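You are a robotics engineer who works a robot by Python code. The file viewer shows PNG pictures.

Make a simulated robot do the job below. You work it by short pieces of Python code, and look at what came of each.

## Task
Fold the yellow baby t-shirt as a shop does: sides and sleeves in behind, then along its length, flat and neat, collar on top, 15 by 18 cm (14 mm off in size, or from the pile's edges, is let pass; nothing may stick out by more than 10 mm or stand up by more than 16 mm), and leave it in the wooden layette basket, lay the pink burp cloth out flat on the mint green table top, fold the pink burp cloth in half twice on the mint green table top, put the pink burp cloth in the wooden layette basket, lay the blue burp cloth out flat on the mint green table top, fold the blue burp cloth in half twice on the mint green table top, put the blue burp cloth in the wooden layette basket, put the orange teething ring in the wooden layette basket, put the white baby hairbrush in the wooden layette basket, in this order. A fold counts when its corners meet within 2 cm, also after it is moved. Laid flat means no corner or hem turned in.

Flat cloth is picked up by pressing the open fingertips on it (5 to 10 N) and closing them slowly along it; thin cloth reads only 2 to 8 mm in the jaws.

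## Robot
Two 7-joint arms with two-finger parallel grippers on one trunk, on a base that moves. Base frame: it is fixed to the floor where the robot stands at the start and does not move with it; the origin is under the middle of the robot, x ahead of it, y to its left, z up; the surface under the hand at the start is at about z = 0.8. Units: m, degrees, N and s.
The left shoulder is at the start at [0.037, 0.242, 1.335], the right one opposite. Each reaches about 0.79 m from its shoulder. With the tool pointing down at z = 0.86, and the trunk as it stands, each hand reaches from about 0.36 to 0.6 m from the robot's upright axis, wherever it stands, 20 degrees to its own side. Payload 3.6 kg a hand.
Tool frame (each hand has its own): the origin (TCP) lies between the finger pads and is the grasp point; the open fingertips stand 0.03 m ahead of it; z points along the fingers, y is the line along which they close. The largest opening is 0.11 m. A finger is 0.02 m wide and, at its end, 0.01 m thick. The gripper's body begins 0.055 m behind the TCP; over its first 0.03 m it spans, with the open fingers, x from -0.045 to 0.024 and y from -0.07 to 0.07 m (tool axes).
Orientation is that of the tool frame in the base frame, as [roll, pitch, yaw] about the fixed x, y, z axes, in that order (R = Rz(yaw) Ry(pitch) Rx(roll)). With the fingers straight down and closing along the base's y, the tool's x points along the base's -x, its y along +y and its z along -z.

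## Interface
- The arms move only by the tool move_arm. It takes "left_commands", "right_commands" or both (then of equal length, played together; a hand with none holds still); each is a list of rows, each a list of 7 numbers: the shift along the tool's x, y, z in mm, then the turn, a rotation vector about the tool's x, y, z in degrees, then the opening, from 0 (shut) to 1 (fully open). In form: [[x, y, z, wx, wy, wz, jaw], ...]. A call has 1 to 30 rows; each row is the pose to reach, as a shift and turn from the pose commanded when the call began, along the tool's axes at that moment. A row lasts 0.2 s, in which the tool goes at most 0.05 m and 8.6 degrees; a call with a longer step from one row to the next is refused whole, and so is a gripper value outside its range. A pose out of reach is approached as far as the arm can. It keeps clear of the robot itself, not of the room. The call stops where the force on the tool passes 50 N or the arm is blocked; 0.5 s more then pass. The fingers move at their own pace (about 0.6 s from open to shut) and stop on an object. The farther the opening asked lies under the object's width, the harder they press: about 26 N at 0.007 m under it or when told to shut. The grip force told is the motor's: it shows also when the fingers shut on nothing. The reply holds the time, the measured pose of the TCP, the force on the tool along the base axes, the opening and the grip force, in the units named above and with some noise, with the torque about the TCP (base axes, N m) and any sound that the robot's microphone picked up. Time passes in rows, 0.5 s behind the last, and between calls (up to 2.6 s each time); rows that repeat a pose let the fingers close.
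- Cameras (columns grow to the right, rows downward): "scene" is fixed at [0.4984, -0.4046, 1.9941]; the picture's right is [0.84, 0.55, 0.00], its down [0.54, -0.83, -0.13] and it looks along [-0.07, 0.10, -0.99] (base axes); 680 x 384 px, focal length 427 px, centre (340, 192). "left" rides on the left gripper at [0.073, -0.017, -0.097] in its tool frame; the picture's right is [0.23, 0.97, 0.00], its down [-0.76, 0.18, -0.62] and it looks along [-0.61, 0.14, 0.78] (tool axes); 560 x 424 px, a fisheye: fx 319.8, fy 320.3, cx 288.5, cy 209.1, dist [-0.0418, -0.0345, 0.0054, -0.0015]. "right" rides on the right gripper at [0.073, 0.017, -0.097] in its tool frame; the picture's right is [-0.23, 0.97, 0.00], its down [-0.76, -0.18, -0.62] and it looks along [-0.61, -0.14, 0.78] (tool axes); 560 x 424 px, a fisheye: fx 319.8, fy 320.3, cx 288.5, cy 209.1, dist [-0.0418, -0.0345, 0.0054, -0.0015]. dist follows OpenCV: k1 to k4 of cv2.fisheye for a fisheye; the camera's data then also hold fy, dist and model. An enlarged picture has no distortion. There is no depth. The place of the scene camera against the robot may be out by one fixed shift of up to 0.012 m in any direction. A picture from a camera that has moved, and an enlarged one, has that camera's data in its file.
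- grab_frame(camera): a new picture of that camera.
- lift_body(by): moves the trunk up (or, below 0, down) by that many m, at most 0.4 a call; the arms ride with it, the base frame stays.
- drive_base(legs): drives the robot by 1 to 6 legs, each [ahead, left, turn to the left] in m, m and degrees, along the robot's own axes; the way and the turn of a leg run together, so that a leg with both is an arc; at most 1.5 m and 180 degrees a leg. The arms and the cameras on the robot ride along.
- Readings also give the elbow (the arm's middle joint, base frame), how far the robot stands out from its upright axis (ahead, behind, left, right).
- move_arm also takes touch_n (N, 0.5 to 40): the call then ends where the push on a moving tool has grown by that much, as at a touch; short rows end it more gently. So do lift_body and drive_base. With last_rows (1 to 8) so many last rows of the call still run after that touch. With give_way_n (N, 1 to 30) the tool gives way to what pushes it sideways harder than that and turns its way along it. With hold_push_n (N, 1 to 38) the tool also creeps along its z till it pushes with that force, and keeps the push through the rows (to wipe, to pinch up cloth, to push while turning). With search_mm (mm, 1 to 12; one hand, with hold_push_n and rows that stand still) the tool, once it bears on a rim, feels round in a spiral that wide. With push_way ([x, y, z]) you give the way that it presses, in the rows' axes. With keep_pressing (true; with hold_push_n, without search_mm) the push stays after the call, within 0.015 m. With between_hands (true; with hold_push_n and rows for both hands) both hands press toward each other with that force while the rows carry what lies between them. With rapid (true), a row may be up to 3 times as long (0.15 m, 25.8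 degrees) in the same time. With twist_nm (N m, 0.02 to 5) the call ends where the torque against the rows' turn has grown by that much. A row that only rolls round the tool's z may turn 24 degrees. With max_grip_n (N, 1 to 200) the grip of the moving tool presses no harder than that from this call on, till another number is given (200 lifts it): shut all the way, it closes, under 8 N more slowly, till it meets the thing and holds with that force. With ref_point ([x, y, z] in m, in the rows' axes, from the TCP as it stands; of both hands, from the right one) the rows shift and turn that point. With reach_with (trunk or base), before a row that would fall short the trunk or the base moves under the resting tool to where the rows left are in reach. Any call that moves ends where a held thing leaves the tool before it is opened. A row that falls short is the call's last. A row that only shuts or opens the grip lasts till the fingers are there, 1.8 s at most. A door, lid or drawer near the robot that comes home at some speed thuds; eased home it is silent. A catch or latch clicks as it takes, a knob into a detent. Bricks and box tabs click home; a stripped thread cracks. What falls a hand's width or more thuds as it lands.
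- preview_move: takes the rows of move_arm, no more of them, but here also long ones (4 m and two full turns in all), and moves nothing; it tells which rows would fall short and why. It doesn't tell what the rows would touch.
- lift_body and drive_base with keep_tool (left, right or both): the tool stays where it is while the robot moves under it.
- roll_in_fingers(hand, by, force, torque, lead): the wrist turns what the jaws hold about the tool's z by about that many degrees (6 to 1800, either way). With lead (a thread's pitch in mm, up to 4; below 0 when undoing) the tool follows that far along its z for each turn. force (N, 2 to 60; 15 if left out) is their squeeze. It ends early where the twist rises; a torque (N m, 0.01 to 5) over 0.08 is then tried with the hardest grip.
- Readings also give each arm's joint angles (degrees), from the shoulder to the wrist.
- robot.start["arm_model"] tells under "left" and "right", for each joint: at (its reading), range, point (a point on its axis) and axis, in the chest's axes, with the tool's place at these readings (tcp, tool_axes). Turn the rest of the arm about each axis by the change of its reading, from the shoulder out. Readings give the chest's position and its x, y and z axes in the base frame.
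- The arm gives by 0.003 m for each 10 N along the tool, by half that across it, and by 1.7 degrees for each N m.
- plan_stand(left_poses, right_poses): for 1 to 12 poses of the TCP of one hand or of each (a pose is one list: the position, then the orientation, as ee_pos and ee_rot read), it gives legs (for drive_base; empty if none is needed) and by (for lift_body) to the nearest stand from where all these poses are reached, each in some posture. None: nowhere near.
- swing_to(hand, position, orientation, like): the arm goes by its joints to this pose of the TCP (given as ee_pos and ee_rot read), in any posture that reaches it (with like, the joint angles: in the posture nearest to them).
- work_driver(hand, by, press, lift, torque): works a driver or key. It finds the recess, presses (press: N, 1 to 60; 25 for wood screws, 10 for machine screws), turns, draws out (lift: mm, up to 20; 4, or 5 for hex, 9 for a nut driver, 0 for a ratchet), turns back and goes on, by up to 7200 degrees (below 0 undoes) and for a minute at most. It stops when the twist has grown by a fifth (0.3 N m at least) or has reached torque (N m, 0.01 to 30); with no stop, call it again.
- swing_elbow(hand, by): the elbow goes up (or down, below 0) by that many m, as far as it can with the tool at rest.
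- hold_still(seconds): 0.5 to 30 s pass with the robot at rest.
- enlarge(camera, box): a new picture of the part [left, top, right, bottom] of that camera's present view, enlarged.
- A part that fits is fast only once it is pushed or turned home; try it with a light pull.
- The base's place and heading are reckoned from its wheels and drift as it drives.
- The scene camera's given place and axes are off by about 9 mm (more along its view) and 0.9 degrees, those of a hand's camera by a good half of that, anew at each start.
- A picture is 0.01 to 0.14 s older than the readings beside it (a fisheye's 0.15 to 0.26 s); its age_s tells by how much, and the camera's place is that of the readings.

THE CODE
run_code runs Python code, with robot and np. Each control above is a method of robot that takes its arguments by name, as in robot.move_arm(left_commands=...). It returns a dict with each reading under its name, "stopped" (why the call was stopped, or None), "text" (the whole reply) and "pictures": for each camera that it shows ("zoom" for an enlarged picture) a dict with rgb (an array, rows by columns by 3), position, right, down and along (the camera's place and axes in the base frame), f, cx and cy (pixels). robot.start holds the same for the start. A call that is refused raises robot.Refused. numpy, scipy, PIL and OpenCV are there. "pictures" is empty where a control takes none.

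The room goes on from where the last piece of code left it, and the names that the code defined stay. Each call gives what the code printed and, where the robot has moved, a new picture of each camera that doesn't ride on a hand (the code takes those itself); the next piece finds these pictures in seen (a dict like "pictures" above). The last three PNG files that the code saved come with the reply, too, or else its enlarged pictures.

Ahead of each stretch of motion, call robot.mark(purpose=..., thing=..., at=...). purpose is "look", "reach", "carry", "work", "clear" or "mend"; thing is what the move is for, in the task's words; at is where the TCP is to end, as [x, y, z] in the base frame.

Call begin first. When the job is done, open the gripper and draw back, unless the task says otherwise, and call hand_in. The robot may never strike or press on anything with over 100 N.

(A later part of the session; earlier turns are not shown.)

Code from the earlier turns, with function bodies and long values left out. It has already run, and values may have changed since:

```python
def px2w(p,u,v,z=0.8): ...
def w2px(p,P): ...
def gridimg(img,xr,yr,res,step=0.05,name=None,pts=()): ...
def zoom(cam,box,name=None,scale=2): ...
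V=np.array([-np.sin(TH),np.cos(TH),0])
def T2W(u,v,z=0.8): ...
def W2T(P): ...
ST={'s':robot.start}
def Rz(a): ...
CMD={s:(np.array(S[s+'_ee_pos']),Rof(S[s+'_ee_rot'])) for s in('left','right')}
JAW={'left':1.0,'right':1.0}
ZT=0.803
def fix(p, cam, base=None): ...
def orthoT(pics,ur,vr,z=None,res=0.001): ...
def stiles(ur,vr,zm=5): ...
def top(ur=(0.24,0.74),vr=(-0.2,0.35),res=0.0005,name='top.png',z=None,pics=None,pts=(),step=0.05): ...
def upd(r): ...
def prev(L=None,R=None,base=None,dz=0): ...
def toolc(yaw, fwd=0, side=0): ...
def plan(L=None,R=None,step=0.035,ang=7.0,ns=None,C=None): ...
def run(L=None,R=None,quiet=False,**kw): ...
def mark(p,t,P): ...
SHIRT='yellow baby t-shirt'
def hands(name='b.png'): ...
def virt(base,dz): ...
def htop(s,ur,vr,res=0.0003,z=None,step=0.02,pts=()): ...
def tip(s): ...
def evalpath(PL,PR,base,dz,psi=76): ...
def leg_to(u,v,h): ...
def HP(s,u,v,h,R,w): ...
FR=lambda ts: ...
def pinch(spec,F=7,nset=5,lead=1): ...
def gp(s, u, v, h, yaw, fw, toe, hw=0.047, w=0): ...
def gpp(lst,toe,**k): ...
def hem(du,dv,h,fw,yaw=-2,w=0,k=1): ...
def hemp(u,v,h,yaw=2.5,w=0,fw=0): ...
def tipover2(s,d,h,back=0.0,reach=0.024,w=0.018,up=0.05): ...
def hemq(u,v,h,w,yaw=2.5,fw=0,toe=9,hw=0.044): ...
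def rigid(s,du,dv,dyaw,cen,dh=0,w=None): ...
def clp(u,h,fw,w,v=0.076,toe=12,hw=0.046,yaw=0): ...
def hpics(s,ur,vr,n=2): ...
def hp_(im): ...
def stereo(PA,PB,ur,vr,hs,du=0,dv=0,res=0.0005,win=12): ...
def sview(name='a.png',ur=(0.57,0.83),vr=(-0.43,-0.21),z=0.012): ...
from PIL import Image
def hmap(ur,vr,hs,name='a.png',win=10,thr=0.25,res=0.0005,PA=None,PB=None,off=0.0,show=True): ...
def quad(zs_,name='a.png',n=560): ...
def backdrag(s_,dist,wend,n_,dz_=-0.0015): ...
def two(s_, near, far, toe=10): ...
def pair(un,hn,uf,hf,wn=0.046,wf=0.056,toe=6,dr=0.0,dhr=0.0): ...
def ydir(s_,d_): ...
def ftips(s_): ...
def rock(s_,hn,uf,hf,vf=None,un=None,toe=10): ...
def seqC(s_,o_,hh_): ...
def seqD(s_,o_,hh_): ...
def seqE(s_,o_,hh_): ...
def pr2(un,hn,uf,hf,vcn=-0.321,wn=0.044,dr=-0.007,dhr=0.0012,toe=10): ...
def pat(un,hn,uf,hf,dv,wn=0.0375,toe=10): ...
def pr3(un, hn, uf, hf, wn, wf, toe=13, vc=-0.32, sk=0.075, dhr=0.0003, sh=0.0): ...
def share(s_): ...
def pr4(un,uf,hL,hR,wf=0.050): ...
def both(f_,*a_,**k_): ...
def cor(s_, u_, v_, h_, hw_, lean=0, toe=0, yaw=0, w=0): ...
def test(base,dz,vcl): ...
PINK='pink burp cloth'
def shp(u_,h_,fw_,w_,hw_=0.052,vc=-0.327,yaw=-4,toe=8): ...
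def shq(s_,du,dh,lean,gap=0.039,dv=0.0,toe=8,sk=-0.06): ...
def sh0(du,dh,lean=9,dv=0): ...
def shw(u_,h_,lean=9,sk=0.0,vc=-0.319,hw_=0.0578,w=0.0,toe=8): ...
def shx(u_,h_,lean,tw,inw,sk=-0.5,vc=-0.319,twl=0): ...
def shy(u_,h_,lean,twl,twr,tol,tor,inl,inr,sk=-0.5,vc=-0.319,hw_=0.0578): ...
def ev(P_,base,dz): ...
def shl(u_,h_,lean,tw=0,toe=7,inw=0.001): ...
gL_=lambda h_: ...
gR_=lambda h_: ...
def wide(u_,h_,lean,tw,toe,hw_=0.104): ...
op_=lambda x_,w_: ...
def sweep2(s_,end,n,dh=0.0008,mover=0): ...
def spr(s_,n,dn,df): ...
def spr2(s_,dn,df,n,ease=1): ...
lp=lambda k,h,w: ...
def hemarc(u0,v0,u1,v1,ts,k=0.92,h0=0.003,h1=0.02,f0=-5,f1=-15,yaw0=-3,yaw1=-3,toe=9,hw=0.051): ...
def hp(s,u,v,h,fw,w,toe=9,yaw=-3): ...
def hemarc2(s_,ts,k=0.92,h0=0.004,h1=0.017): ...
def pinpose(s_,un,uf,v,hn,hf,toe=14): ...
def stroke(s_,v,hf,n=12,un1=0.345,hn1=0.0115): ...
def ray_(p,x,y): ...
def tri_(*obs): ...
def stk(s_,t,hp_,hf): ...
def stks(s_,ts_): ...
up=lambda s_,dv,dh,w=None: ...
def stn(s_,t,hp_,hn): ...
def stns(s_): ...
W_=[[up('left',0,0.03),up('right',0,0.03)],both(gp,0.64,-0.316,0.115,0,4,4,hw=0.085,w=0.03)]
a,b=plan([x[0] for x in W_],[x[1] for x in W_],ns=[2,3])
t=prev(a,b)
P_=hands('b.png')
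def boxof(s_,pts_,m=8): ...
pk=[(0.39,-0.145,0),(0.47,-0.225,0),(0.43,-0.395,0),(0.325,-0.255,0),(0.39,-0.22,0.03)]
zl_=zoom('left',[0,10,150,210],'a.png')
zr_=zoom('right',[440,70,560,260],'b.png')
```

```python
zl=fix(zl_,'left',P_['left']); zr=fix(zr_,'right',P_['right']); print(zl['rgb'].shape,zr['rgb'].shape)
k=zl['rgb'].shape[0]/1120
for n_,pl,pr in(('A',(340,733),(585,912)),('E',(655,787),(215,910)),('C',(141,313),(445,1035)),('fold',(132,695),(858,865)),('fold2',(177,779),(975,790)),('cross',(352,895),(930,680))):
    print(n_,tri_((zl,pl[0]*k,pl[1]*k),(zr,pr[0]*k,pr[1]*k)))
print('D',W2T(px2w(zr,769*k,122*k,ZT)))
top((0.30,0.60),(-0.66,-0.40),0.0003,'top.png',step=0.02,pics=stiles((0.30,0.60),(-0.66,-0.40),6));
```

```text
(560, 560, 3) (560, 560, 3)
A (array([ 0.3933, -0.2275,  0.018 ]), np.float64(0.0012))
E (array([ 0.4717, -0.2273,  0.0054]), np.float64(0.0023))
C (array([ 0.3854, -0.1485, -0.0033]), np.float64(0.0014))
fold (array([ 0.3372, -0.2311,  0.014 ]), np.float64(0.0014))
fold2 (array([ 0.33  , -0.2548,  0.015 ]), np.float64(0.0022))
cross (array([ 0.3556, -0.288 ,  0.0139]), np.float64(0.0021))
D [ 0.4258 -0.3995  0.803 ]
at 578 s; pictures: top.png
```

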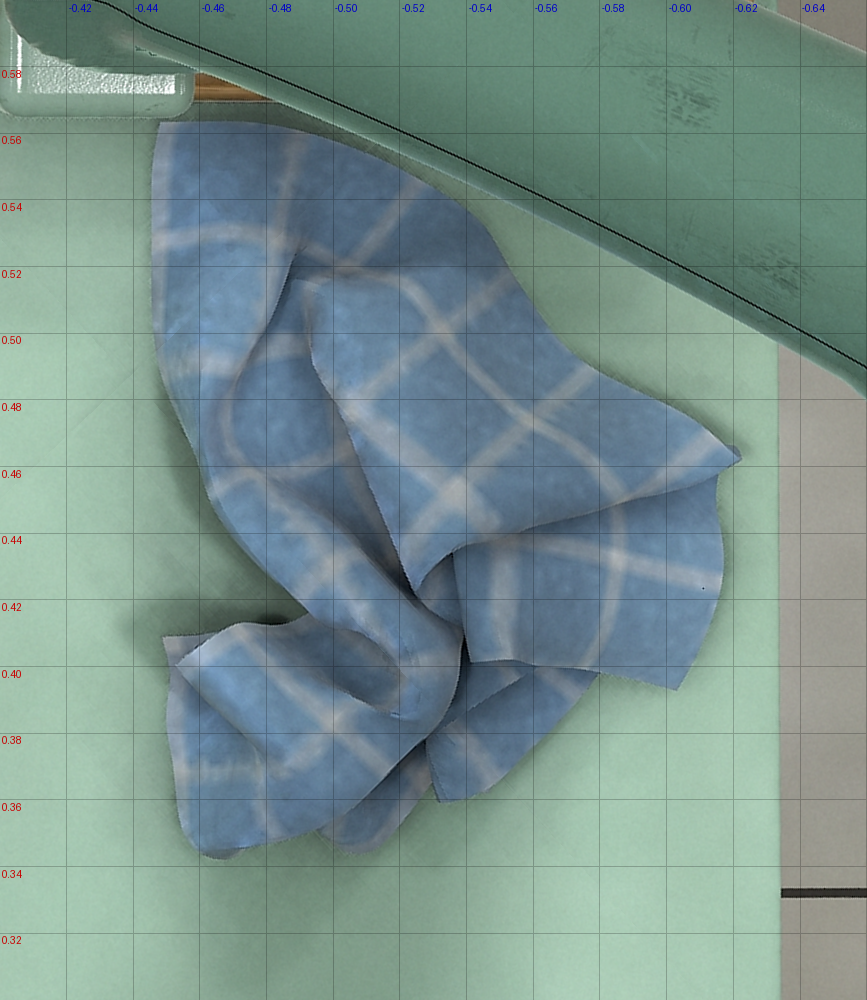

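```python
def laypath(vc,hw,u0=0.345,u1=0.605,H=0.275,l0=20,l1=0,n=6):
    return [both(cor,u0+(u1-u0)*t,vc,0.008+(H-0.008)*(1-t),hw,l0+(l1-l0)*t,0) for t in np.linspace(0,1,n)]
pin=[[HP('left',0.387,-0.162,0.002,toolc(6),0.028),HP('right',0.44,-0.29,0.06,toolc(100),0)]]
pinE=[[HP('left',0.39,-0.06,0.05,toolc(0),0.028),HP('right',0.463,-0.234,0.002,toolc(128),0.022)]]
for bu in(-0.06,-0.035,-0.01):
  for bv in(-0.12,-0.08):
    for dz in(0.0,0.06,0.12):
        print(bu,bv,dz,ev(pinE,(bu,bv,0),dz),ev(pin,(bu,bv,0),dz),[ev(laypath(-0.015,0.122,l0=l0),(bu,bv,0),dz) for l0 in(0,25)])
```

```text
-0.06 -0.12 0.0 (35.0, 0.055, 94.0, 0.15) (28.0, 0.019, 92.0, 0.157) [(-99.0, 0.0, 0.0, 0.0), (-99.0, 0.0, 0.0, 0.0)]
-0.06 -0.12 0.06 (42.0, 0.055, 85.0, 0.173) (27.0, 0.019, 83.0, 0.178) [(-99.0, 0.0, 0.0, 0.0), (-99.0, 0.0, 0.0, 0.0)]
-0.06 -0.12 0.12 (43.0, 0.055, 72.0, 0.191) (24.0, 0.019, 72.0, 0.194) [(-99.0, 0.0, 0.0, 0.0), (-99.0, 0.0, 0.0, 0.0)]
-0.06 -0.08 0.0 (40.0, 0.055, 97.0, 0.146) (21.0, 0.019, 84.0, 0.166) [(-1.0, 0.086, 18.0, 0.119), (5.0, 0.086, 18.0, 0.072)]
-0.06 -0.08 0.06 (39.0, 0.055, 88.0, 0.169) (19.0, 0.019, 75.0, 0.186) [(-99.0, 0.0, 0.0, 0.0), (-99.0, 0.0, 0.0, 0.0)]
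-0.06 -0.08 0.12 (37.0, 0.055, 75.0, 0.187) (16.0, 0.019, 62.0, 0.202) [(-99.0, 0.0, 0.0, 0.0), (-99.0, 0.0, 0.0, 0.0)]
-0.035 -0.12 0.0 (30.0, 0.055, 100.0, 0.126) (29.0, 0.019, 97.0, 0.133) [(-3.0, 0.086, 33.0, 0.095), (-16.0, 0.086, 33.0, 0.043)]
-0.035 -0.12 0.06 (36.0, 0.055, 92.0, 0.149) (28.0, 0.019, 89.0, 0.154) [(-99.0, 0.0, 0.0, 0.0), (-99.0, 0.0, 0.0, 0.0)]
-0.035 -0.12 0.12 (45.0, 0.055, 80.0, 0.166) (26.0, 0.019, 78.0, 0.17) [(-99.0, 0.0, 0.0, 0.0), (-99.0, 0.0, 0.0, 0.0)]
-0.035 -0.08 0.0 (35.0, 0.055, 103.0, 0.121) (22.0, 0.019, 89.0, 0.143) [(-3.0, 0.086, 44.0, 0.095), (-10.0, 0.086, 44.0, 0.047)]
-0.035 -0.08 0.06 (40.0, 0.055, 94.0, 0.144) (21.0, 0.019, 81.0, 0.163) [(-99.0, 0.0, 0.0, 0.0), (-99.0, 0.0, 0.0, 0.0)]
-0.035 -0.08 0.12 (38.0, 0.055, 83.0, 0.162) (18.0, 0.019, 70.0, 0.178) [(-99.0, 0.0, 0.0, 0.0), (-99.0, 0.0, 0.0, 0.0)]
-0.01 -0.12 0.0 (25.0, 0.055, 107.0, 0.102) (26.0, 0.019, 102.0, 0.109) [(-4.0, 0.086, 50.0, 0.07), (-16.0, 0.086, 50.0, 0.021)]
-0.01 -0.12 0.06 (31.0, 0.055, 98.0, 0.124) (29.0, 0.019, 94.0, 0.13) [(10.0, 0.086, 29.0, 0.076), (-8.0, 0.086, 29.0, 0.01)]
-0.01 -0.12 0.12 (39.0, 0.055, 87.0, 0.142) (27.0, 0.019, 84.0, 0.145) [(-99.0, 0.0, 0.0, 0.0), (-99.0, 0.0, 0.0, 0.0)]
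-0.01 -0.08 0.0 (30.0, 0.055, 109.0, 0.097) (22.0, 0.019, 94.0, 0.119) [(-6.0, 0.086, 57.0, 0.071), (-16.0, 0.086, 57.0, 0.023)]
-0.01 -0.08 0.06 (36.0, 0.055, 101.0, 0.12) (21.0, 0.019, 87.0, 0.139) [(10.0, 0.086, 42.0, 0.077), (-6.0, 0.086, 42.0, 0.017)]
-0.01 -0.08 0.12 (39.0, 0.055, 90.0, 0.137) (20.0, 0.019, 76.0, 0.154) [(-99.0, 0.0, 0.0, 0.0), (-99.0, 0.0, 0.0, 0.0)]
at 578 s; pictures: none, as the robot has not moved
```

```python
for bu in(-0.02,0.0,0.02):
  for bv in(-0.09,-0.05):
    for dz in(0.03,0.06,0.10):
        print(bu,bv,dz,ev(pinE,(bu,bv,0),dz)[0],ev(pin,(bu,bv,0),dz)[0],[ev(laypath(-0.02,0.122,l0=l0,H=0.29,u0=0.35),(bu,bv,0),dz) for l0 in(0,-12,-25)])
```

```text
-0.02 -0.09 0.03 34.0 23.0 [(0.0, 0.086, 44.0, 0.089), (-7.0, 0.086, 44.0, 0.113), (-6.0, 0.086, 44.0, 0.137)]
-0.02 -0.09 0.06 37.0 23.0 [(8.0, 0.086, 33.0, 0.093), (-3.0, 0.086, 33.0, 0.116), (-4.0, 0.086, 33.0, 0.141)]
-0.02 -0.09 0.1 41.0 22.0 [(-99.0, 0.0, 0.0, 0.0), (-99.0, 0.0, 0.0, 0.0), (-99.0, 0.0, 0.0, 0.0)]
-0.02 -0.05 0.03 35.0 16.0 [(0.0, 0.086, 51.0, 0.094), (-5.0, 0.086, 51.0, 0.117), (-5.0, 0.086, 51.0, 0.141)]
-0.02 -0.05 0.06 35.0 15.0 [(8.0, 0.086, 42.0, 0.098), (-2.0, 0.086, 42.0, 0.121), (-6.0, 0.086, 42.0, 0.146)]
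-0.02 -0.05 0.1 34.0 14.0 [(16.0, 0.086, 18.0, 0.107), (7.0, 0.086, 18.0, 0.13), (-6.0, 0.086, 18.0, 0.155)]
0.0 -0.09 0.03 30.0 24.0 [(-2.0, 0.086, 55.0, 0.069), (-7.0, 0.086, 55.0, 0.093), (-6.0, 0.086, 55.0, 0.117)]
0.0 -0.09 0.06 33.0 23.0 [(6.0, 0.086, 47.0, 0.073), (-4.0, 0.086, 47.0, 0.096), (-6.0, 0.086, 47.0, 0.121)]
0.0 -0.09 0.1 38.0 23.0 [(12.0, 0.086, 30.0, 0.083), (5.0, 0.086, 30.0, 0.106), (-3.0, 0.086, 30.0, 0.131)]
0.0 -0.05 0.03 35.0 16.0 [(-2.0, 0.086, 60.0, 0.075), (-6.0, 0.086, 60.0, 0.098), (-5.0, 0.086, 60.0, 0.122)]
0.0 -0.05 0.06 35.0 16.0 [(6.0, 0.086, 53.0, 0.078), (-3.0, 0.086, 53.0, 0.101), (-4.0, 0.086, 53.0, 0.126)]
0.0 -0.05 0.1 35.0 15.0 [(14.0, 0.086, 40.0, 0.088), (6.0, 0.086, 40.0, 0.111), (-6.0, 0.086, 40.0, 0.136)]
0.02 -0.09 0.03 26.0 21.0 [(-2.0, 0.086, 63.0, 0.05), (-7.0, 0.086, 63.0, 0.073), (-5.0, 0.086, 63.0, 0.098)]
0.02 -0.09 0.06 29.0 24.0 [(4.0, 0.086, 57.0, 0.053), (-5.0, 0.086, 57.0, 0.076), (-5.0, 0.086, 57.0, 0.101)]
0.02 -0.09 0.1 34.0 23.0 [(8.0, 0.086, 45.0, 0.063), (5.0, 0.086, 45.0, 0.086), (-5.0, 0.086, 45.0, 0.111)]
0.02 -0.05 0.03 30.0 16.0 [(-4.0, 0.086, 68.0, 0.056), (-6.0, 0.086, 68.0, 0.079), (-4.0, 0.086, 68.0, 0.103)]
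0.02 -0.05 0.06 35.0 16.0 [(4.0, 0.086, 62.0, 0.059), (-4.0, 0.086, 62.0, 0.082), (-4.0, 0.086, 62.0, 0.106)]
0.02 -0.05 0.1 35.0 15.0 [(10.0, 0.086, 52.0, 0.068), (6.0, 0.086, 52.0, 0.091), (-5.0, 0.086, 52.0, 0.116)]
at 578 s; pictures: none, as the robot has not moved
```

```python
BP=(0.0,-0.075,0); dz=1.215-ST['s']['chest position'][2]
gL=HP('left',0.392,-0.085,0.07,toolc(6),0.028); gR=HP('right',0.462,-0.234,0.06,toolc(128),0.022)
C_,_,_=virt(BP,dz); a,b=plan([gL],[gR],C=C_,ang=7.5); print(len(a),prev(a,b,BP,dz),evalpath(a,b,BP,dz))
mark('reach',PINK,gR[0])
r=upd(robot.drive_base(legs=[leg_to(*BP)]))
if not r['stopped']:
    r=upd(robot.lift_body(by=dz))
    a,b=plan([gL],[gR],ang=7.5); t=prev(a,b); print(t,evalpath(a,b,None,0))
    if t.startswith('every'):
        run(a,b); hands()
        Image.fromarray(np.hstack([htop('left',(0.31,0.45),(-0.22,-0.08),res=0.00025,z=ZT-0.004,step=0.01),htop('right',(0.40,0.54),(-0.30,-0.16),res=0.00025,z=ZT-0.001,step=0.01)])).save('a.png')
```

```text
13 every row is in reach (35, np.float64(0.027), 84, np.float64(0.121))
every row is in reach (33, np.float64(0.027), 82, np.float64(0.123))
t 584.9 stopped: None
 left: tip uvh [ 0.3913 -0.0851  0.0661] F [0.1, -0.4, -0.2] w 0.03 g 0.1 q [ 102    4 -118   99  111  -73  121] elbow [0.38 0.17 1.22]
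 right: tip uvh [ 0.4614 -0.2338  0.0577] F [-0.8, -0.2, 0.8] w 0.0214 g 0.0 q [ 80  38 -92 101 104 -97 -34] elbow [ 0.31 -0.48  1.13]
 base [-0.    -0.065] -0.6 chest z 1.2149
  ["left joints allow a turn about the tool's z of: [300.0, -80.0]", "right joints allow a turn about the tool's z of: [210.0, -140.0]"]
at 585 s; pictures: scene, b.png, a.png
```

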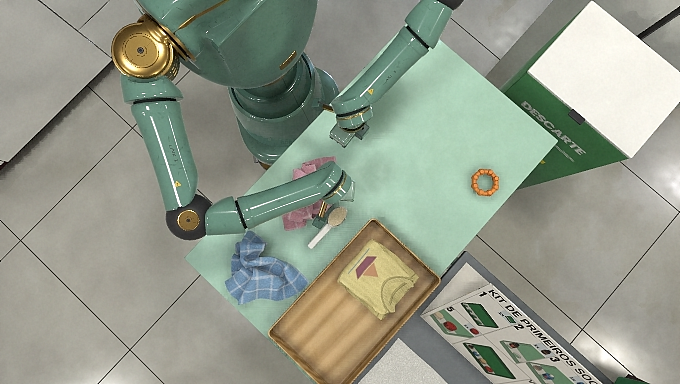

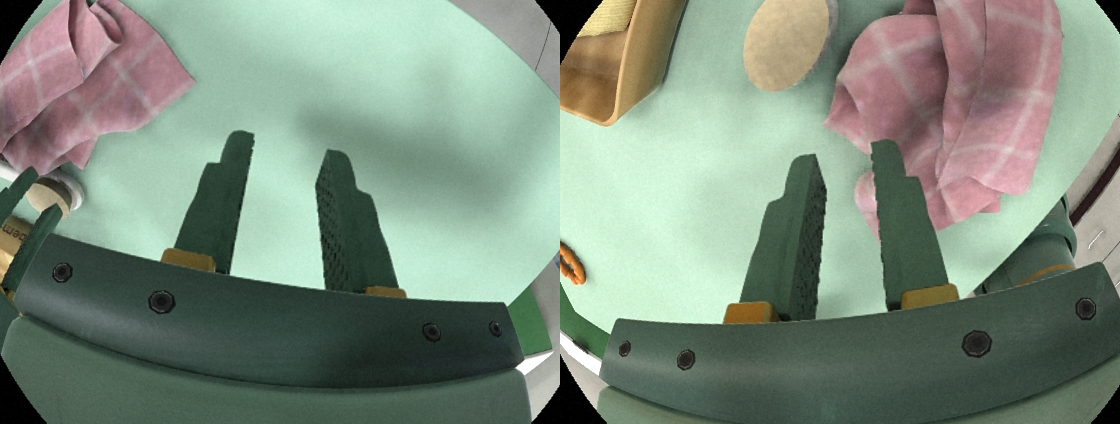

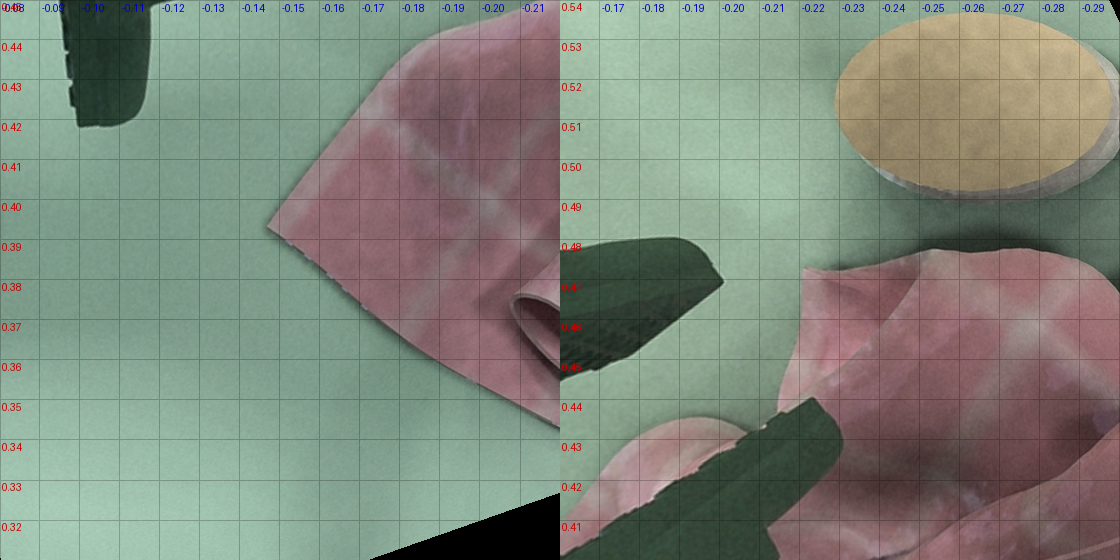

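```python
RE=toolc(128)
_,b=plan(None,[HP('right',0.4705,-0.2265,0.028,RE,0.022),HP('right',0.469,-0.228,0.005,RE,0.022)],ns=[2,3]); t=prev(None,b); print(t)
if t.startswith('every'):
    run(None,b); zs=[zoom('right',[198,60,378,240]),zoom('left',[0,120,130,250])]; quad(zs,'a.png',560)
```

```text
every row is in reach
t 586.3 stopped: None
 left: tip uvh [ 0.3914 -0.0853  0.0663] F [0.0, -0.5, -0.4] w 0.03 g 0.1 q [ 102    4 -118   99  111  -73  121] elbow [0.38 0.17 1.22]
 right: tip uvh [ 0.4688 -0.2287  0.001 ] F [-1.2, 0.1, 0.6] w 0.0214 g 0.1 q [ 73  34 -92  94  96 -91 -39] elbow [ 0.31 -0.46  1.1 ]
 base [-0.    -0.065] -0.6 chest z 1.2149
  ["right joints allow a turn about the tool's z of: [210.0, -130.0]"]
at 586 s; pictures: scene, a.png
```

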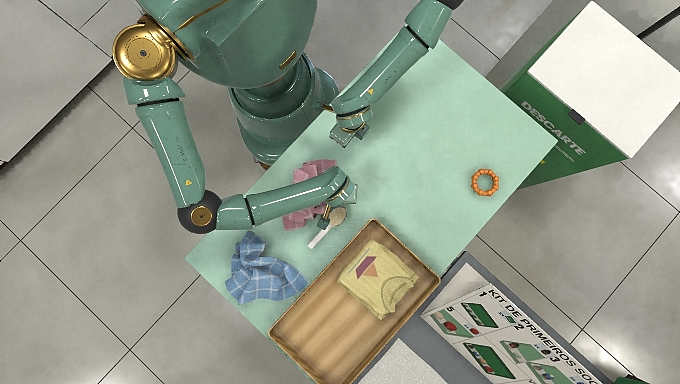

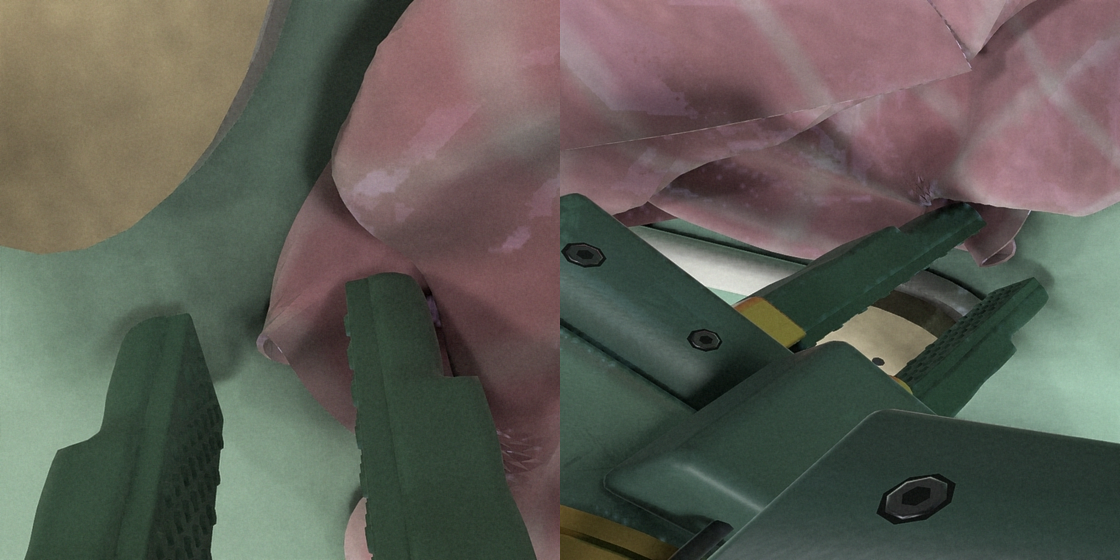

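```python
zs=[zoom('right',[255,135,325,205]),zoom('left',[70,150,130,210])]; quad(zs,'a.png',560)
```

```text
at 586 s; pictures: a.png
```

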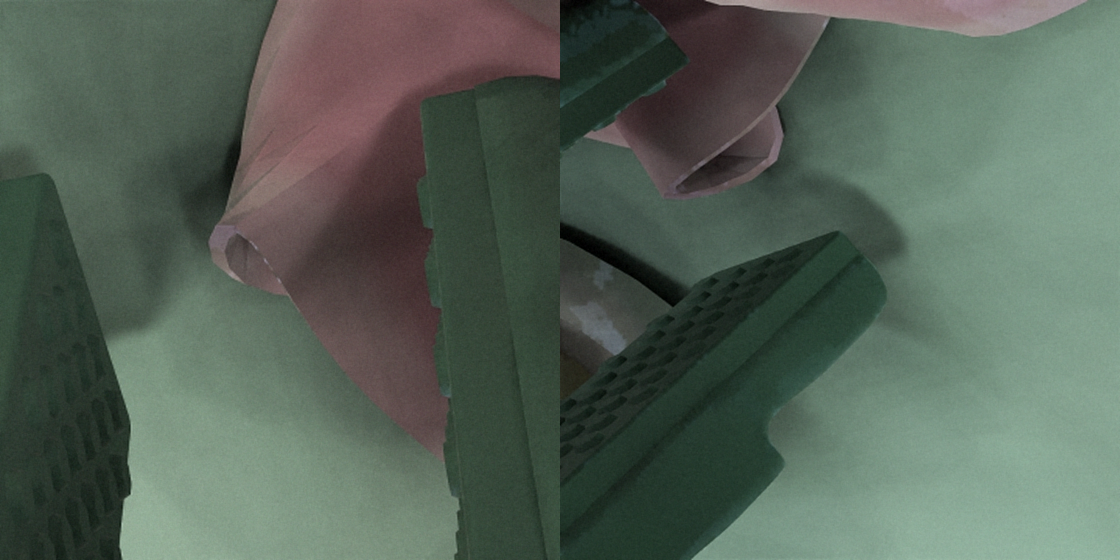

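```python
def nearc(s_,u_,v_,h_,hw_,lean=0,toe=0,yaw=0,w=0,yl=45):
    sg_=1 if s_=='left' else -1; Q_=Rz(yaw); R_=Q_@toolc(yl if s_=='left' else 135,lean,-sg_*toe); o_=Q_[:2,:2]@np.array([0,sg_*hw_])
    return HP(s_,u_+o_[0],v_+o_[1],h_,R_,w)
def laynear(vc,hw,u0=0.615,u1=0.375,H=0.29,l0=20,l1=0,n=6,yl=45):
    return [both(nearc,u0+(u1-u0)*t,vc,0.008+(H-0.008)*(1-t),hw,l0+(l1-l0)*t,0,yl=yl) for t in np.linspace(0,1,n)]
for yl in(45,20,-135):
    for l0 in(10,25,40):
        print(yl,l0,[ev([x],None,0) [0::2] for x in laynear(-0.015,0.122,l0=l0,yl=yl)])
print(ev([[HP('left',0.392,-0.085,0.07,toolc(6),0.028),HP('right',0.39,-0.235,0.015,toolc(162),0.022)]],None,0))
print(ev([[HP('left',0.394,-0.158,0.002,toolc(6),0.028),HP('right',0.375,-0.31,0.08,toolc(150),0.0)]],None,0))
```

```text
45 10 [(33.0, 60.0), (39.0, 78.0), (34.0, 90.0), (29.0, 99.0), (25.0, 105.0), (23.0, 108.0)]
45 25 [(41.0, 81.0), (34.0, 91.0), (29.0, 99.0), (26.0, 105.0), (23.0, 108.0), (23.0, 108.0)]
45 40 [(35.0, 96.0), (28.0, 102.0), (24.0, 107.0), (22.0, 109.0), (21.0, 110.0), (23.0, 108.0)]
20 10 [(33.0, 60.0), (40.0, 78.0), (44.0, 90.0), (36.0, 99.0), (30.0, 105.0), (28.0, 108.0)]
20 25 [(41.0, 81.0), (44.0, 91.0), (36.0, 99.0), (31.0, 105.0), (28.0, 108.0), (28.0, 108.0)]
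20 40 [(40.0, 96.0), (33.0, 102.0), (29.0, 107.0), (26.0, 109.0), (26.0, 110.0), (28.0, 108.0)]
-135 10 [(33.0, 60.0), (40.0, 78.0), (44.0, 90.0), (36.0, 99.0), (30.0, 105.0), (28.0, 108.0)]
-135 25 [(41.0, 81.0), (44.0, 91.0), (36.0, 99.0), (31.0, 105.0), (28.0, 108.0), (28.0, 108.0)]
-135 40 [(40.0, 96.0), (33.0, 102.0), (29.0, 107.0), (26.0, 109.0), (26.0, 110.0), (28.0, 108.0)]
(31.0, 0.002, 99.0, 0.124)
(19.0, 0.01, 77.0, 0.15)
at 586 s; pictures: none, as the robot has not moved
```

```python
RA=toolc(162); tr=tip('right')
R_=[HP('right',tr[0]+0.001,tr[1]+0.001,0.05,RE,0.022),HP('right',0.398,-0.232,0.058,RA,0.022)]
L_=[(CMD['left'][0],CMD['left'][1],JAW['left']),HP('left',0.392,-0.062,0.055,toolc(6),0.028)]
a,b=plan(L_,R_,ns=[2,5]); t=prev(a,b); print(t,evalpath(a,b,None,0))
if t.startswith('every'):
    mark('reach',PINK,HP('right',0.392,-0.235,0.016,RA,0)[0]); run(a,b); P_=hands()
    pa=[(0.36,-0.26,0.0),(0.43,-0.20,0.03),(0.36,-0.20,0.0),(0.43,-0.26,0.03)]
    zs=[zoom(s_,boxof(s_,pa,12)) for s_ in('left','right')]; zl=fix(zs[0],'left',P_['left']); zr=fix(zs[1],'right',P_['right']); Image.fromarray(np.hstack([z['rgb'] for z in zs])).save('a.png')
```

```text
every row is in reach (28, np.float64(-0.003), 96, np.float64(0.124))
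t 588.2 stopped: None
 left: tip uvh [ 0.3923 -0.0619  0.0501] F [0.0, -0.3, -0.3] w 0.03 g 0.0 q [ 101    7 -120  101  107  -71  120] elbow [0.38 0.19 1.22]
 right: tip uvh [ 0.3983 -0.2322  0.0545] F [-0.5, -0.1, 0.1] w 0.0214 g 0.1 q [  77   43  -92  116  100 -100  -57] elbow [ 0.29 -0.5   1.12]
 base [-0.    -0.065] -0.6 chest z 1.2149
  ["left joints allow a turn about the tool's z of: [300.0, -70.0]", "right joints allow a turn about the tool's z of: [230.0, -120.0]"]
left [[ 38.  29.]
 [ 62. 144.]
 [ 94.  28.]
 [ 10. 130.]]
right [[356. 148.]
 [205. 125.]
 [277. 186.]
 [305.  65.]]
at 588 s; pictures: scene, b.png, a.png
```

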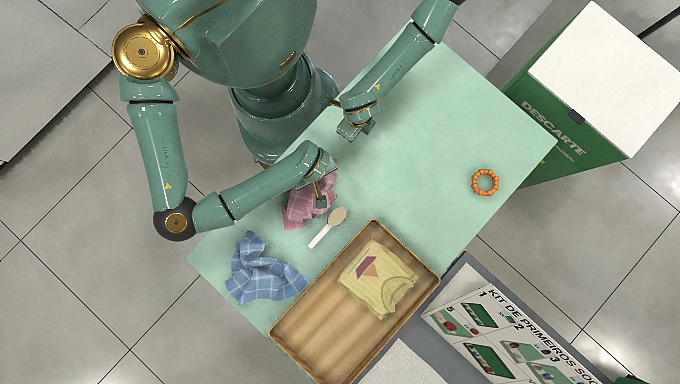

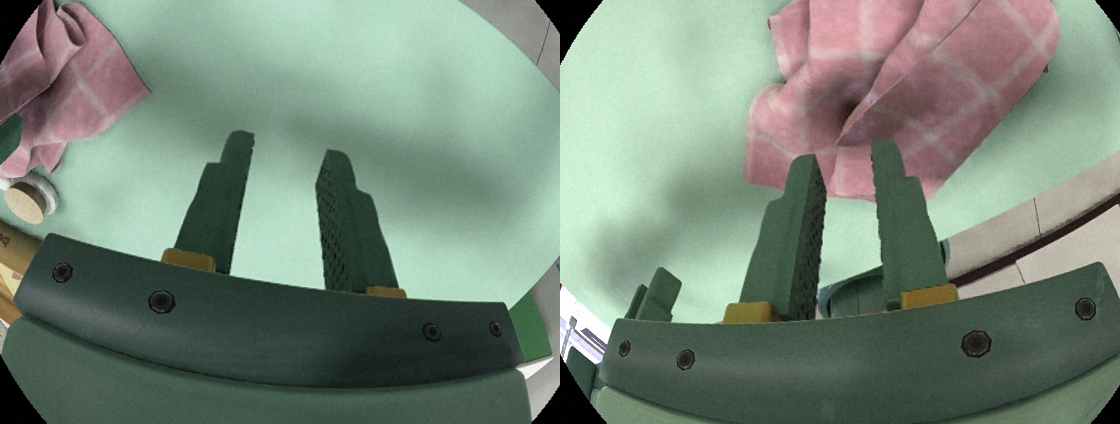

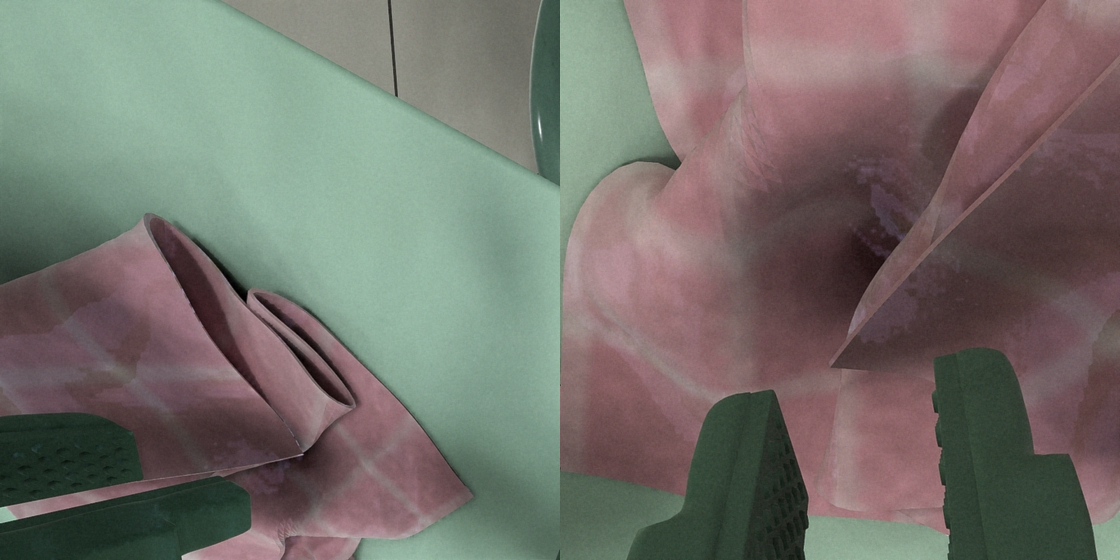

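```python
print('A',tri_((zl,303,455),(zr,272,367)))
print('fold end',tri_((zl,354,406),(zr,272,512)))
pa=[(0.375,-0.25,0.012),(0.405,-0.21,0.025),(0.375,-0.21,0.012),(0.405,-0.25,0.025)]
zs=[zoom(s_,boxof(s_,pa,6)) for s_ in('left','right')]; zl2=fix(zs[0],'left',P_['left']); zr2=fix(zs[1],'right',P_['right']); Image.fromarray(np.hstack([z['rgb'] for z in zs])).save('a.png')
ims=[np.array(gridimg(orthoT([z_],(0.35,0.43),(-0.28,-0.19),ZT+0.018,0.00018),(0.35,0.43),(-0.28,-0.19),0.00018,step=0.01)) for z_ in(zl,zr)]
Image.fromarray(np.hstack(ims)).save('b.png')
```

```text
A (array([ 0.3972, -0.2212,  0.0206]), np.float64(0.0022))
fold end (array([ 0.3671, -0.1997,  0.0147]), np.float64(0.0048))
left [[ 33.  52.]
 [ 55. 104.]
 [ 69.  53.]
 [ 20.  98.]]
right [[334. 145.]
 [248. 147.]
 [277. 173.]
 [312. 112.]]
at 588 s; pictures: a.png, b.png
```

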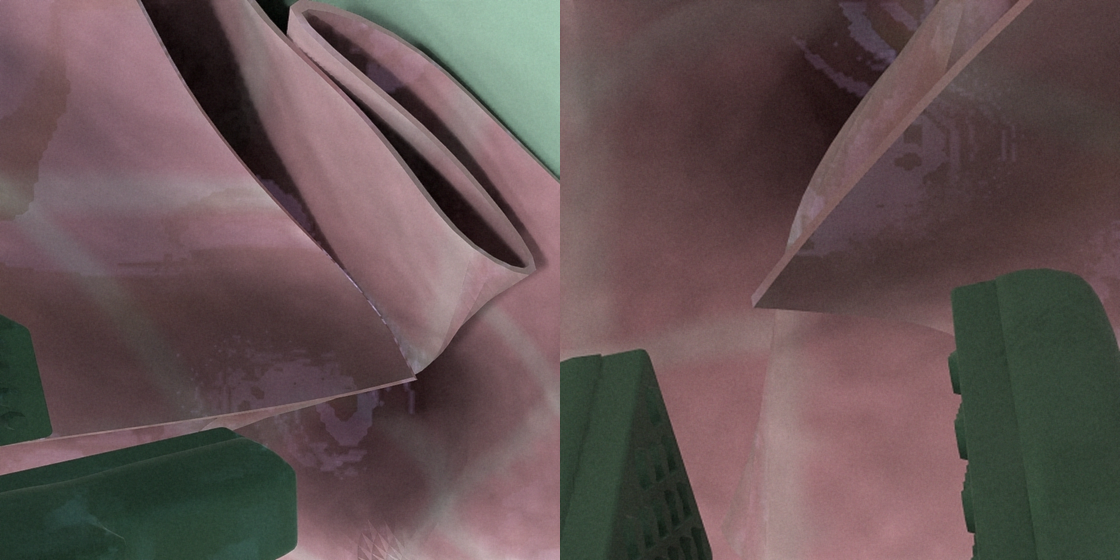

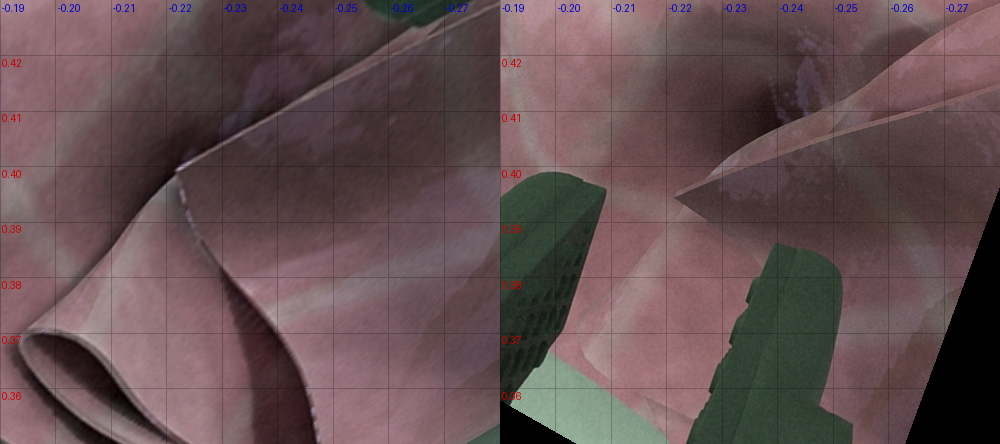

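```python
for u_ in(0.42,0.47,0.52):
    for fw,sd in((0,0),(15,-15),(15,-35),(30,-20)):
        print(u_,fw,sd,[evalpath([HP('left',u_,0.05,h_,toolc(y_,fw,sd),0)],None,None,0)[0::2] for y_ in(-84,-40,6,50) for h_ in(0.40,)],
          [ev([[HP('left',u_,0.05,0.39,toolc(-84,fw,sd),0),HP('right',u_,0.0,0.12,toolc(90,0,s2),0.04)]],None,0)[:2] for s2 in(45,65)])
```

```text
0.42 0 0 [(-1, 101), (-1, 101), (-1, 101), (-4, 101)] [(1.0, 0.158), (1.0, 0.206)]
0.42 15 -15 [(24, 118), (24, 118), (24, 118), (13, 118)] [(25.0, 0.16), (25.0, 0.207)]
0.42 15 -35 [(23, 121), (23, 121), (23, 121), (23, 121)] [(22.0, 0.162), (22.0, 0.208)]
0.42 30 -20 [(13, 131), (13, 131), (13, 131), (13, 131)] [(12.0, 0.16), (12.0, 0.207)]
0.47 0 0 [(2, 89), (2, 89), (2, 89), (2, 89)] [(4.0, 0.158), (4.0, 0.206)]
0.47 15 -15 [(26, 107), (26, 107), (26, 107), (22, 107)] [(28.0, 0.16), (28.0, 0.207)]
0.47 15 -35 [(30, 111), (30, 111), (30, 111), (30, 111)] [(32.0, 0.162), (32.0, 0.208)]
0.47 30 -20 [(23, 121), (23, 121), (23, 121), (23, 121)] [(22.0, 0.16), (22.0, 0.207)]
0.52 0 0 [(6, 75), (6, 75), (6, 75), (6, 75)] [(8.0, 0.158), (8.0, 0.206)]
0.52 15 -15 [(29, 96), (29, 96), (29, 96), (28, 96)] [(30.0, 0.16), (30.0, 0.207)]
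0.52 15 -35 [(32, 98), (32, 98), (32, 98), (32, 98)] [(33.0, 0.162), (33.0, 0.208)]
0.52 30 -20 [(33, 111), (33, 111), (33, 111), (33, 111)] [(32.0, 0.16), (32.0, 0.207)]
at 588 s; pictures: none, as the robot has not moved
```

```python
RC=toolc(6)
L_=[HP('left',0.393,-0.11,0.045,RC,0.026),HP('left',0.394,-0.158,0.02,RC,0.026),HP('left',0.394,-0.158,0.004,RC,0.026)]
R_=[HP('right',0.42,-0.30,0.09,toolc(135,0,5),0.03),HP('right',0.45,-0.33,0.12,toolc(110,0,18),0.04),HP('right',0.46,-0.33,0.125,toolc(100,0,25),0.04)]
a,b=plan(L_,R_,ns=[4,4,2]); t=prev(a,b); print(t,evalpath(a,b,None,0))
if t.startswith('every'):
    mark('reach',PINK,a[-1][0]); run(a,b); z0=zoom('left',[198,60,378,240],'a.png',scale=1)
```

```text
every row is in reach (19, np.float64(0.01), 77, np.float64(0.126))
t 590.8 stopped: None
 left: tip uvh [ 0.3935 -0.1582 -0.0004] F [-0.1, -0.4, -0.2] w 0.027 g 0.0 q [  90  -10 -119   78  109  -72  116] elbow [0.37 0.1  1.16]
 right: tip uvh [ 0.4602 -0.3297  0.1218] F [-1.2, -0.2, 1.4] w 0.0403 g 0.0 q [ 77  64 -80 102 124 -82 -44] elbow [ 0.22 -0.58  1.16]
 base [-0.    -0.065] -0.6 chest z 1.2149
  ["left joints allow a turn about the tool's z of: [290.0, -70.0]", "right joints allow a turn about the tool's z of: [240.0, -130.0]"]
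at 591 s; pictures: scene, a.png
```

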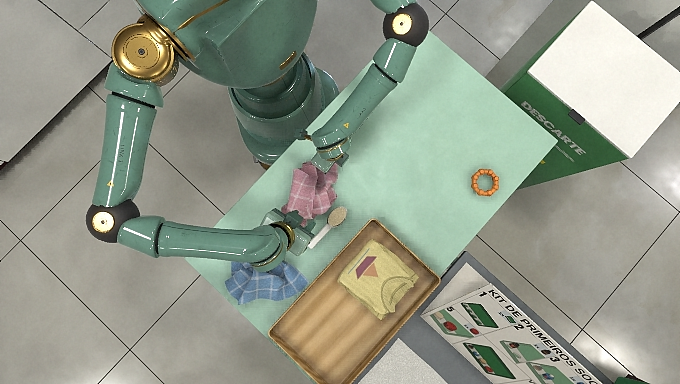

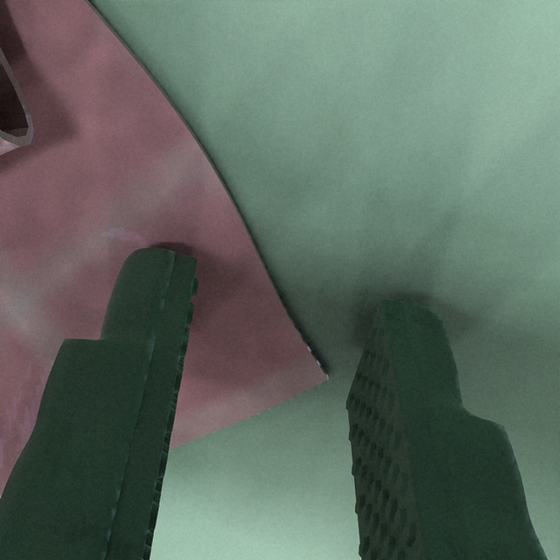

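```python
a,_=plan([HP('left',0.3975,-0.160,0.003,RC,0.027)],ns=[1]); run(a,quiet=True); JAW['left']=0.027/0.11
r=pinch({'left':-V},nset=4); z0=zoom('left',[198,60,378,240],'a.png',scale=1)
```

```text
t 598.4 stopped: None
 left: tip uvh [ 0.3992 -0.172  -0.0038] F [-0.5, -0.9, 7.8] w 0.0026 g 4.1 q [  88  -12 -118   73  110  -73  114] elbow [0.36 0.08 1.15]
 right: tip uvh [ 0.4598 -0.3298  0.1222] F [-1.3, -0.3, 1.2] w 0.0403 g 0.0 q [ 77  64 -80 102 124 -82 -44] elbow [ 0.22 -0.58  1.16]
 base [-0.    -0.065] -0.6 chest z 1.2149
  ["left joints allow a turn about the tool's z of: [290.0, -70.0]"]
at 598 s; pictures: scene, a.png
```

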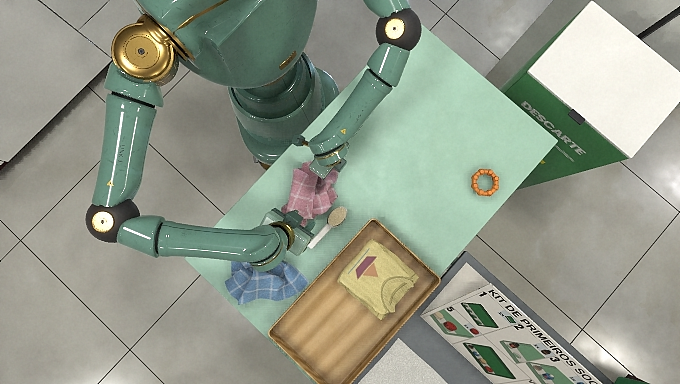

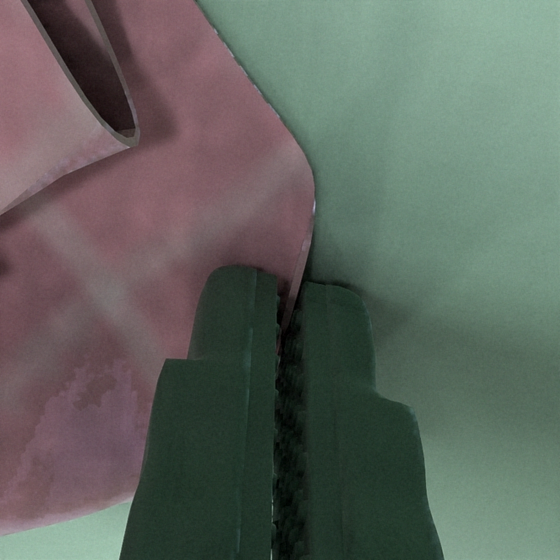

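```python
L_=[HP('left',0.396,-0.155,0.04,toolc(6),0),HP('left',0.39,-0.07,0.13,toolc(6,3,-5),0),HP('left',0.41,0.02,0.26,toolc(0,8,-12),0),HP('left',0.48,0.05,0.40,toolc(0,15,-20),0)]
h_=(CMD['right'][0],CMD['right'][1],JAW['right'])
R_=[h_,h_,HP('right',0.47,-0.28,0.135,toolc(95,0,40),0.045),HP('right',0.48,-0.17,0.15,toolc(90,0,60),0.045)]
a,b=plan(L_,R_,ns=[3,5,6,7]); t=prev(a,b); print(t,evalpath(a,b,None,0))
if t.startswith('every'):
    mark('carry',PINK,a[-1][0]); run(a,b); P_=hands(); zoom('scene',[310,60,490,220],'a.png')
```

```text
every row is in reach (17, np.float64(0.073), 76, np.float64(0.107))
t 603.2 stopped: None
 left: tip uvh [0.479  0.0501 0.3926] F [0.4, -0.3, -0.8] w 0.0025 g 3.4 q [130  44 -97 107 138 -88  88] elbow [0.28 0.37 1.34]
 right: tip uvh [ 0.4809 -0.17    0.1464] F [-1.8, -0.6, 2.1] w 0.0433 g 0.2 q [ 64  51 -72  96 140 -59 -56] elbow [ 0.25 -0.53  1.1 ]
 base [-0.    -0.065] -0.6 chest z 1.2146
  ["left joints allow a turn about the tool's z of: [310.0, -120.0]", "right joints allow a turn about the tool's z of: [250.0, -170.0]"]
at 604 s; pictures: scene, b.png, a.png
```

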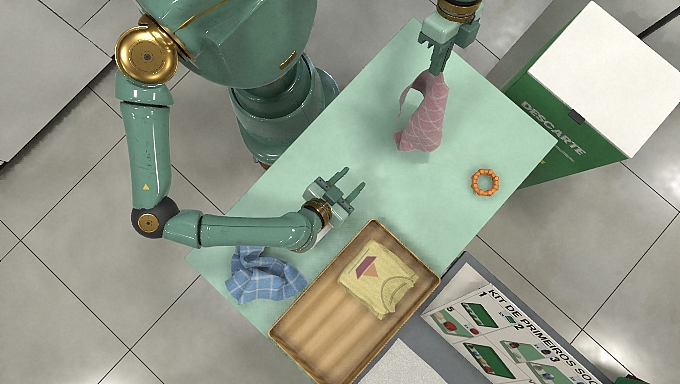

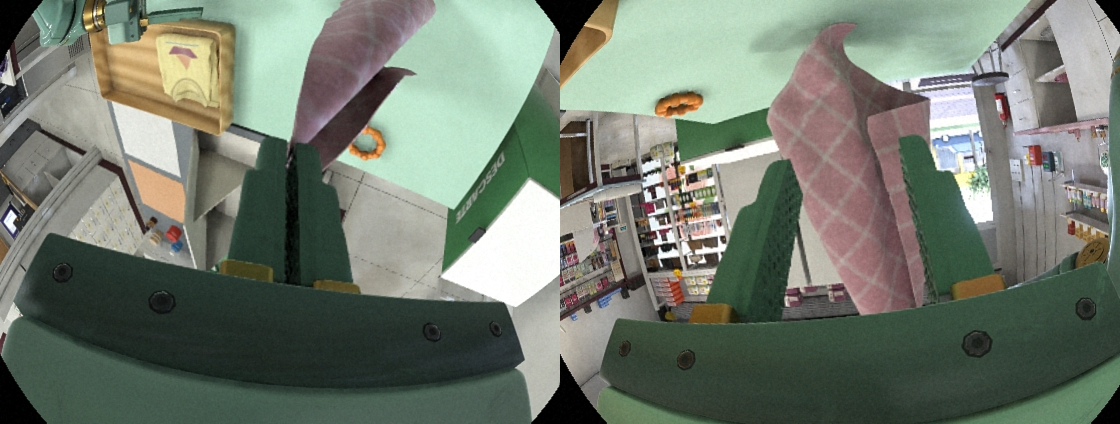

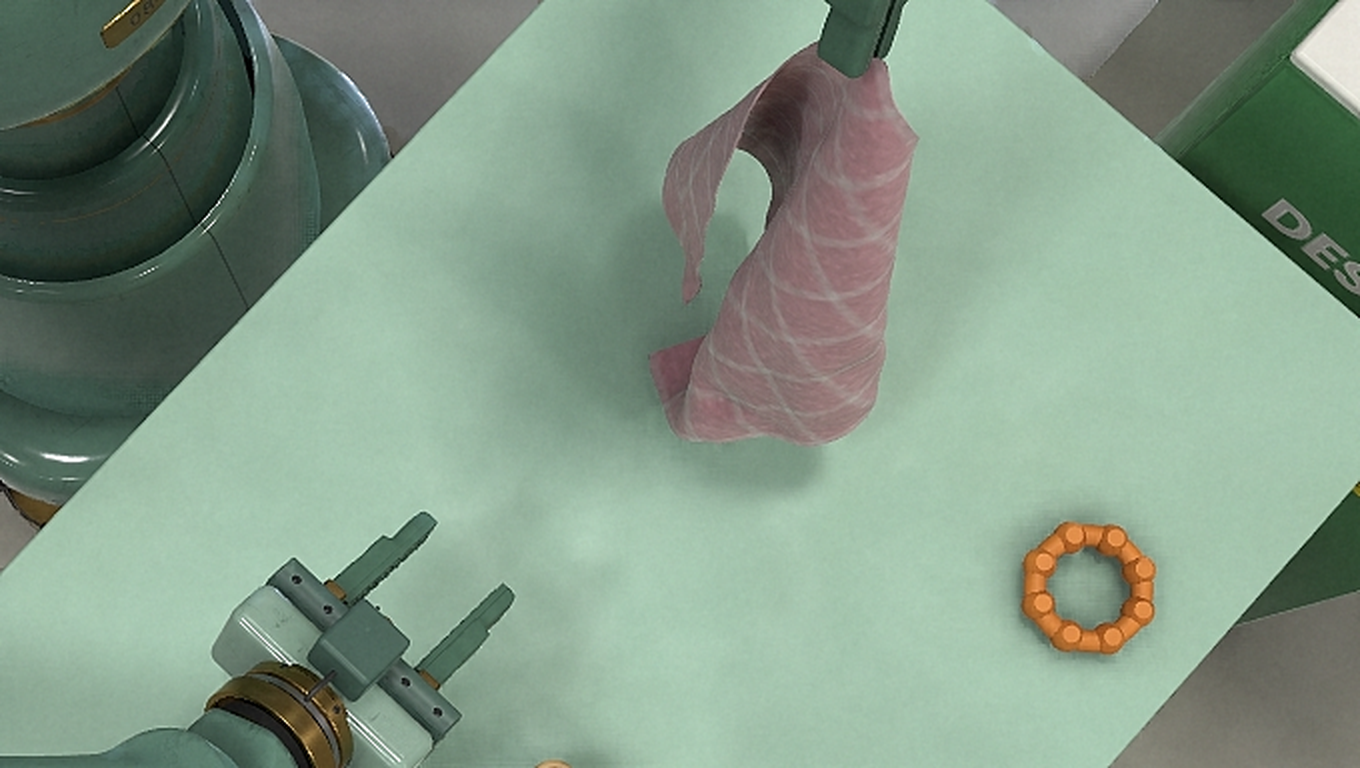

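```python
def pair(bs,br_,cam='right',name='a.png'):
    b0=robot.grab_frame(camera='scene')['pictures']['scene']; b1=robot.grab_frame(camera=cam)['pictures'][cam]
    z0=zoom('scene',bs); z1=zoom(cam,br_); h_=max(z0['rgb'].shape[0],z1['rgb'].shape[0])
    im=Image.new('RGB',(z0['rgb'].shape[1]+z1['rgb'].shape[1],h_)); im.paste(Image.fromarray(z0['rgb']),(0,0)); im.paste(Image.fromarray(z1['rgb']),(z0['rgb'].shape[1],0)); im.save(name)
    print(z0['rgb'].shape,z1['rgb'].shape); return fix(z0,'scene',b0),fix(z1,cam,b1)
zS,zR=pair([370,75,470,155],[190,10,390,210])
```

```text
(384, 680, 3) (560, 560, 3)
at 607 s; pictures: a.png
```

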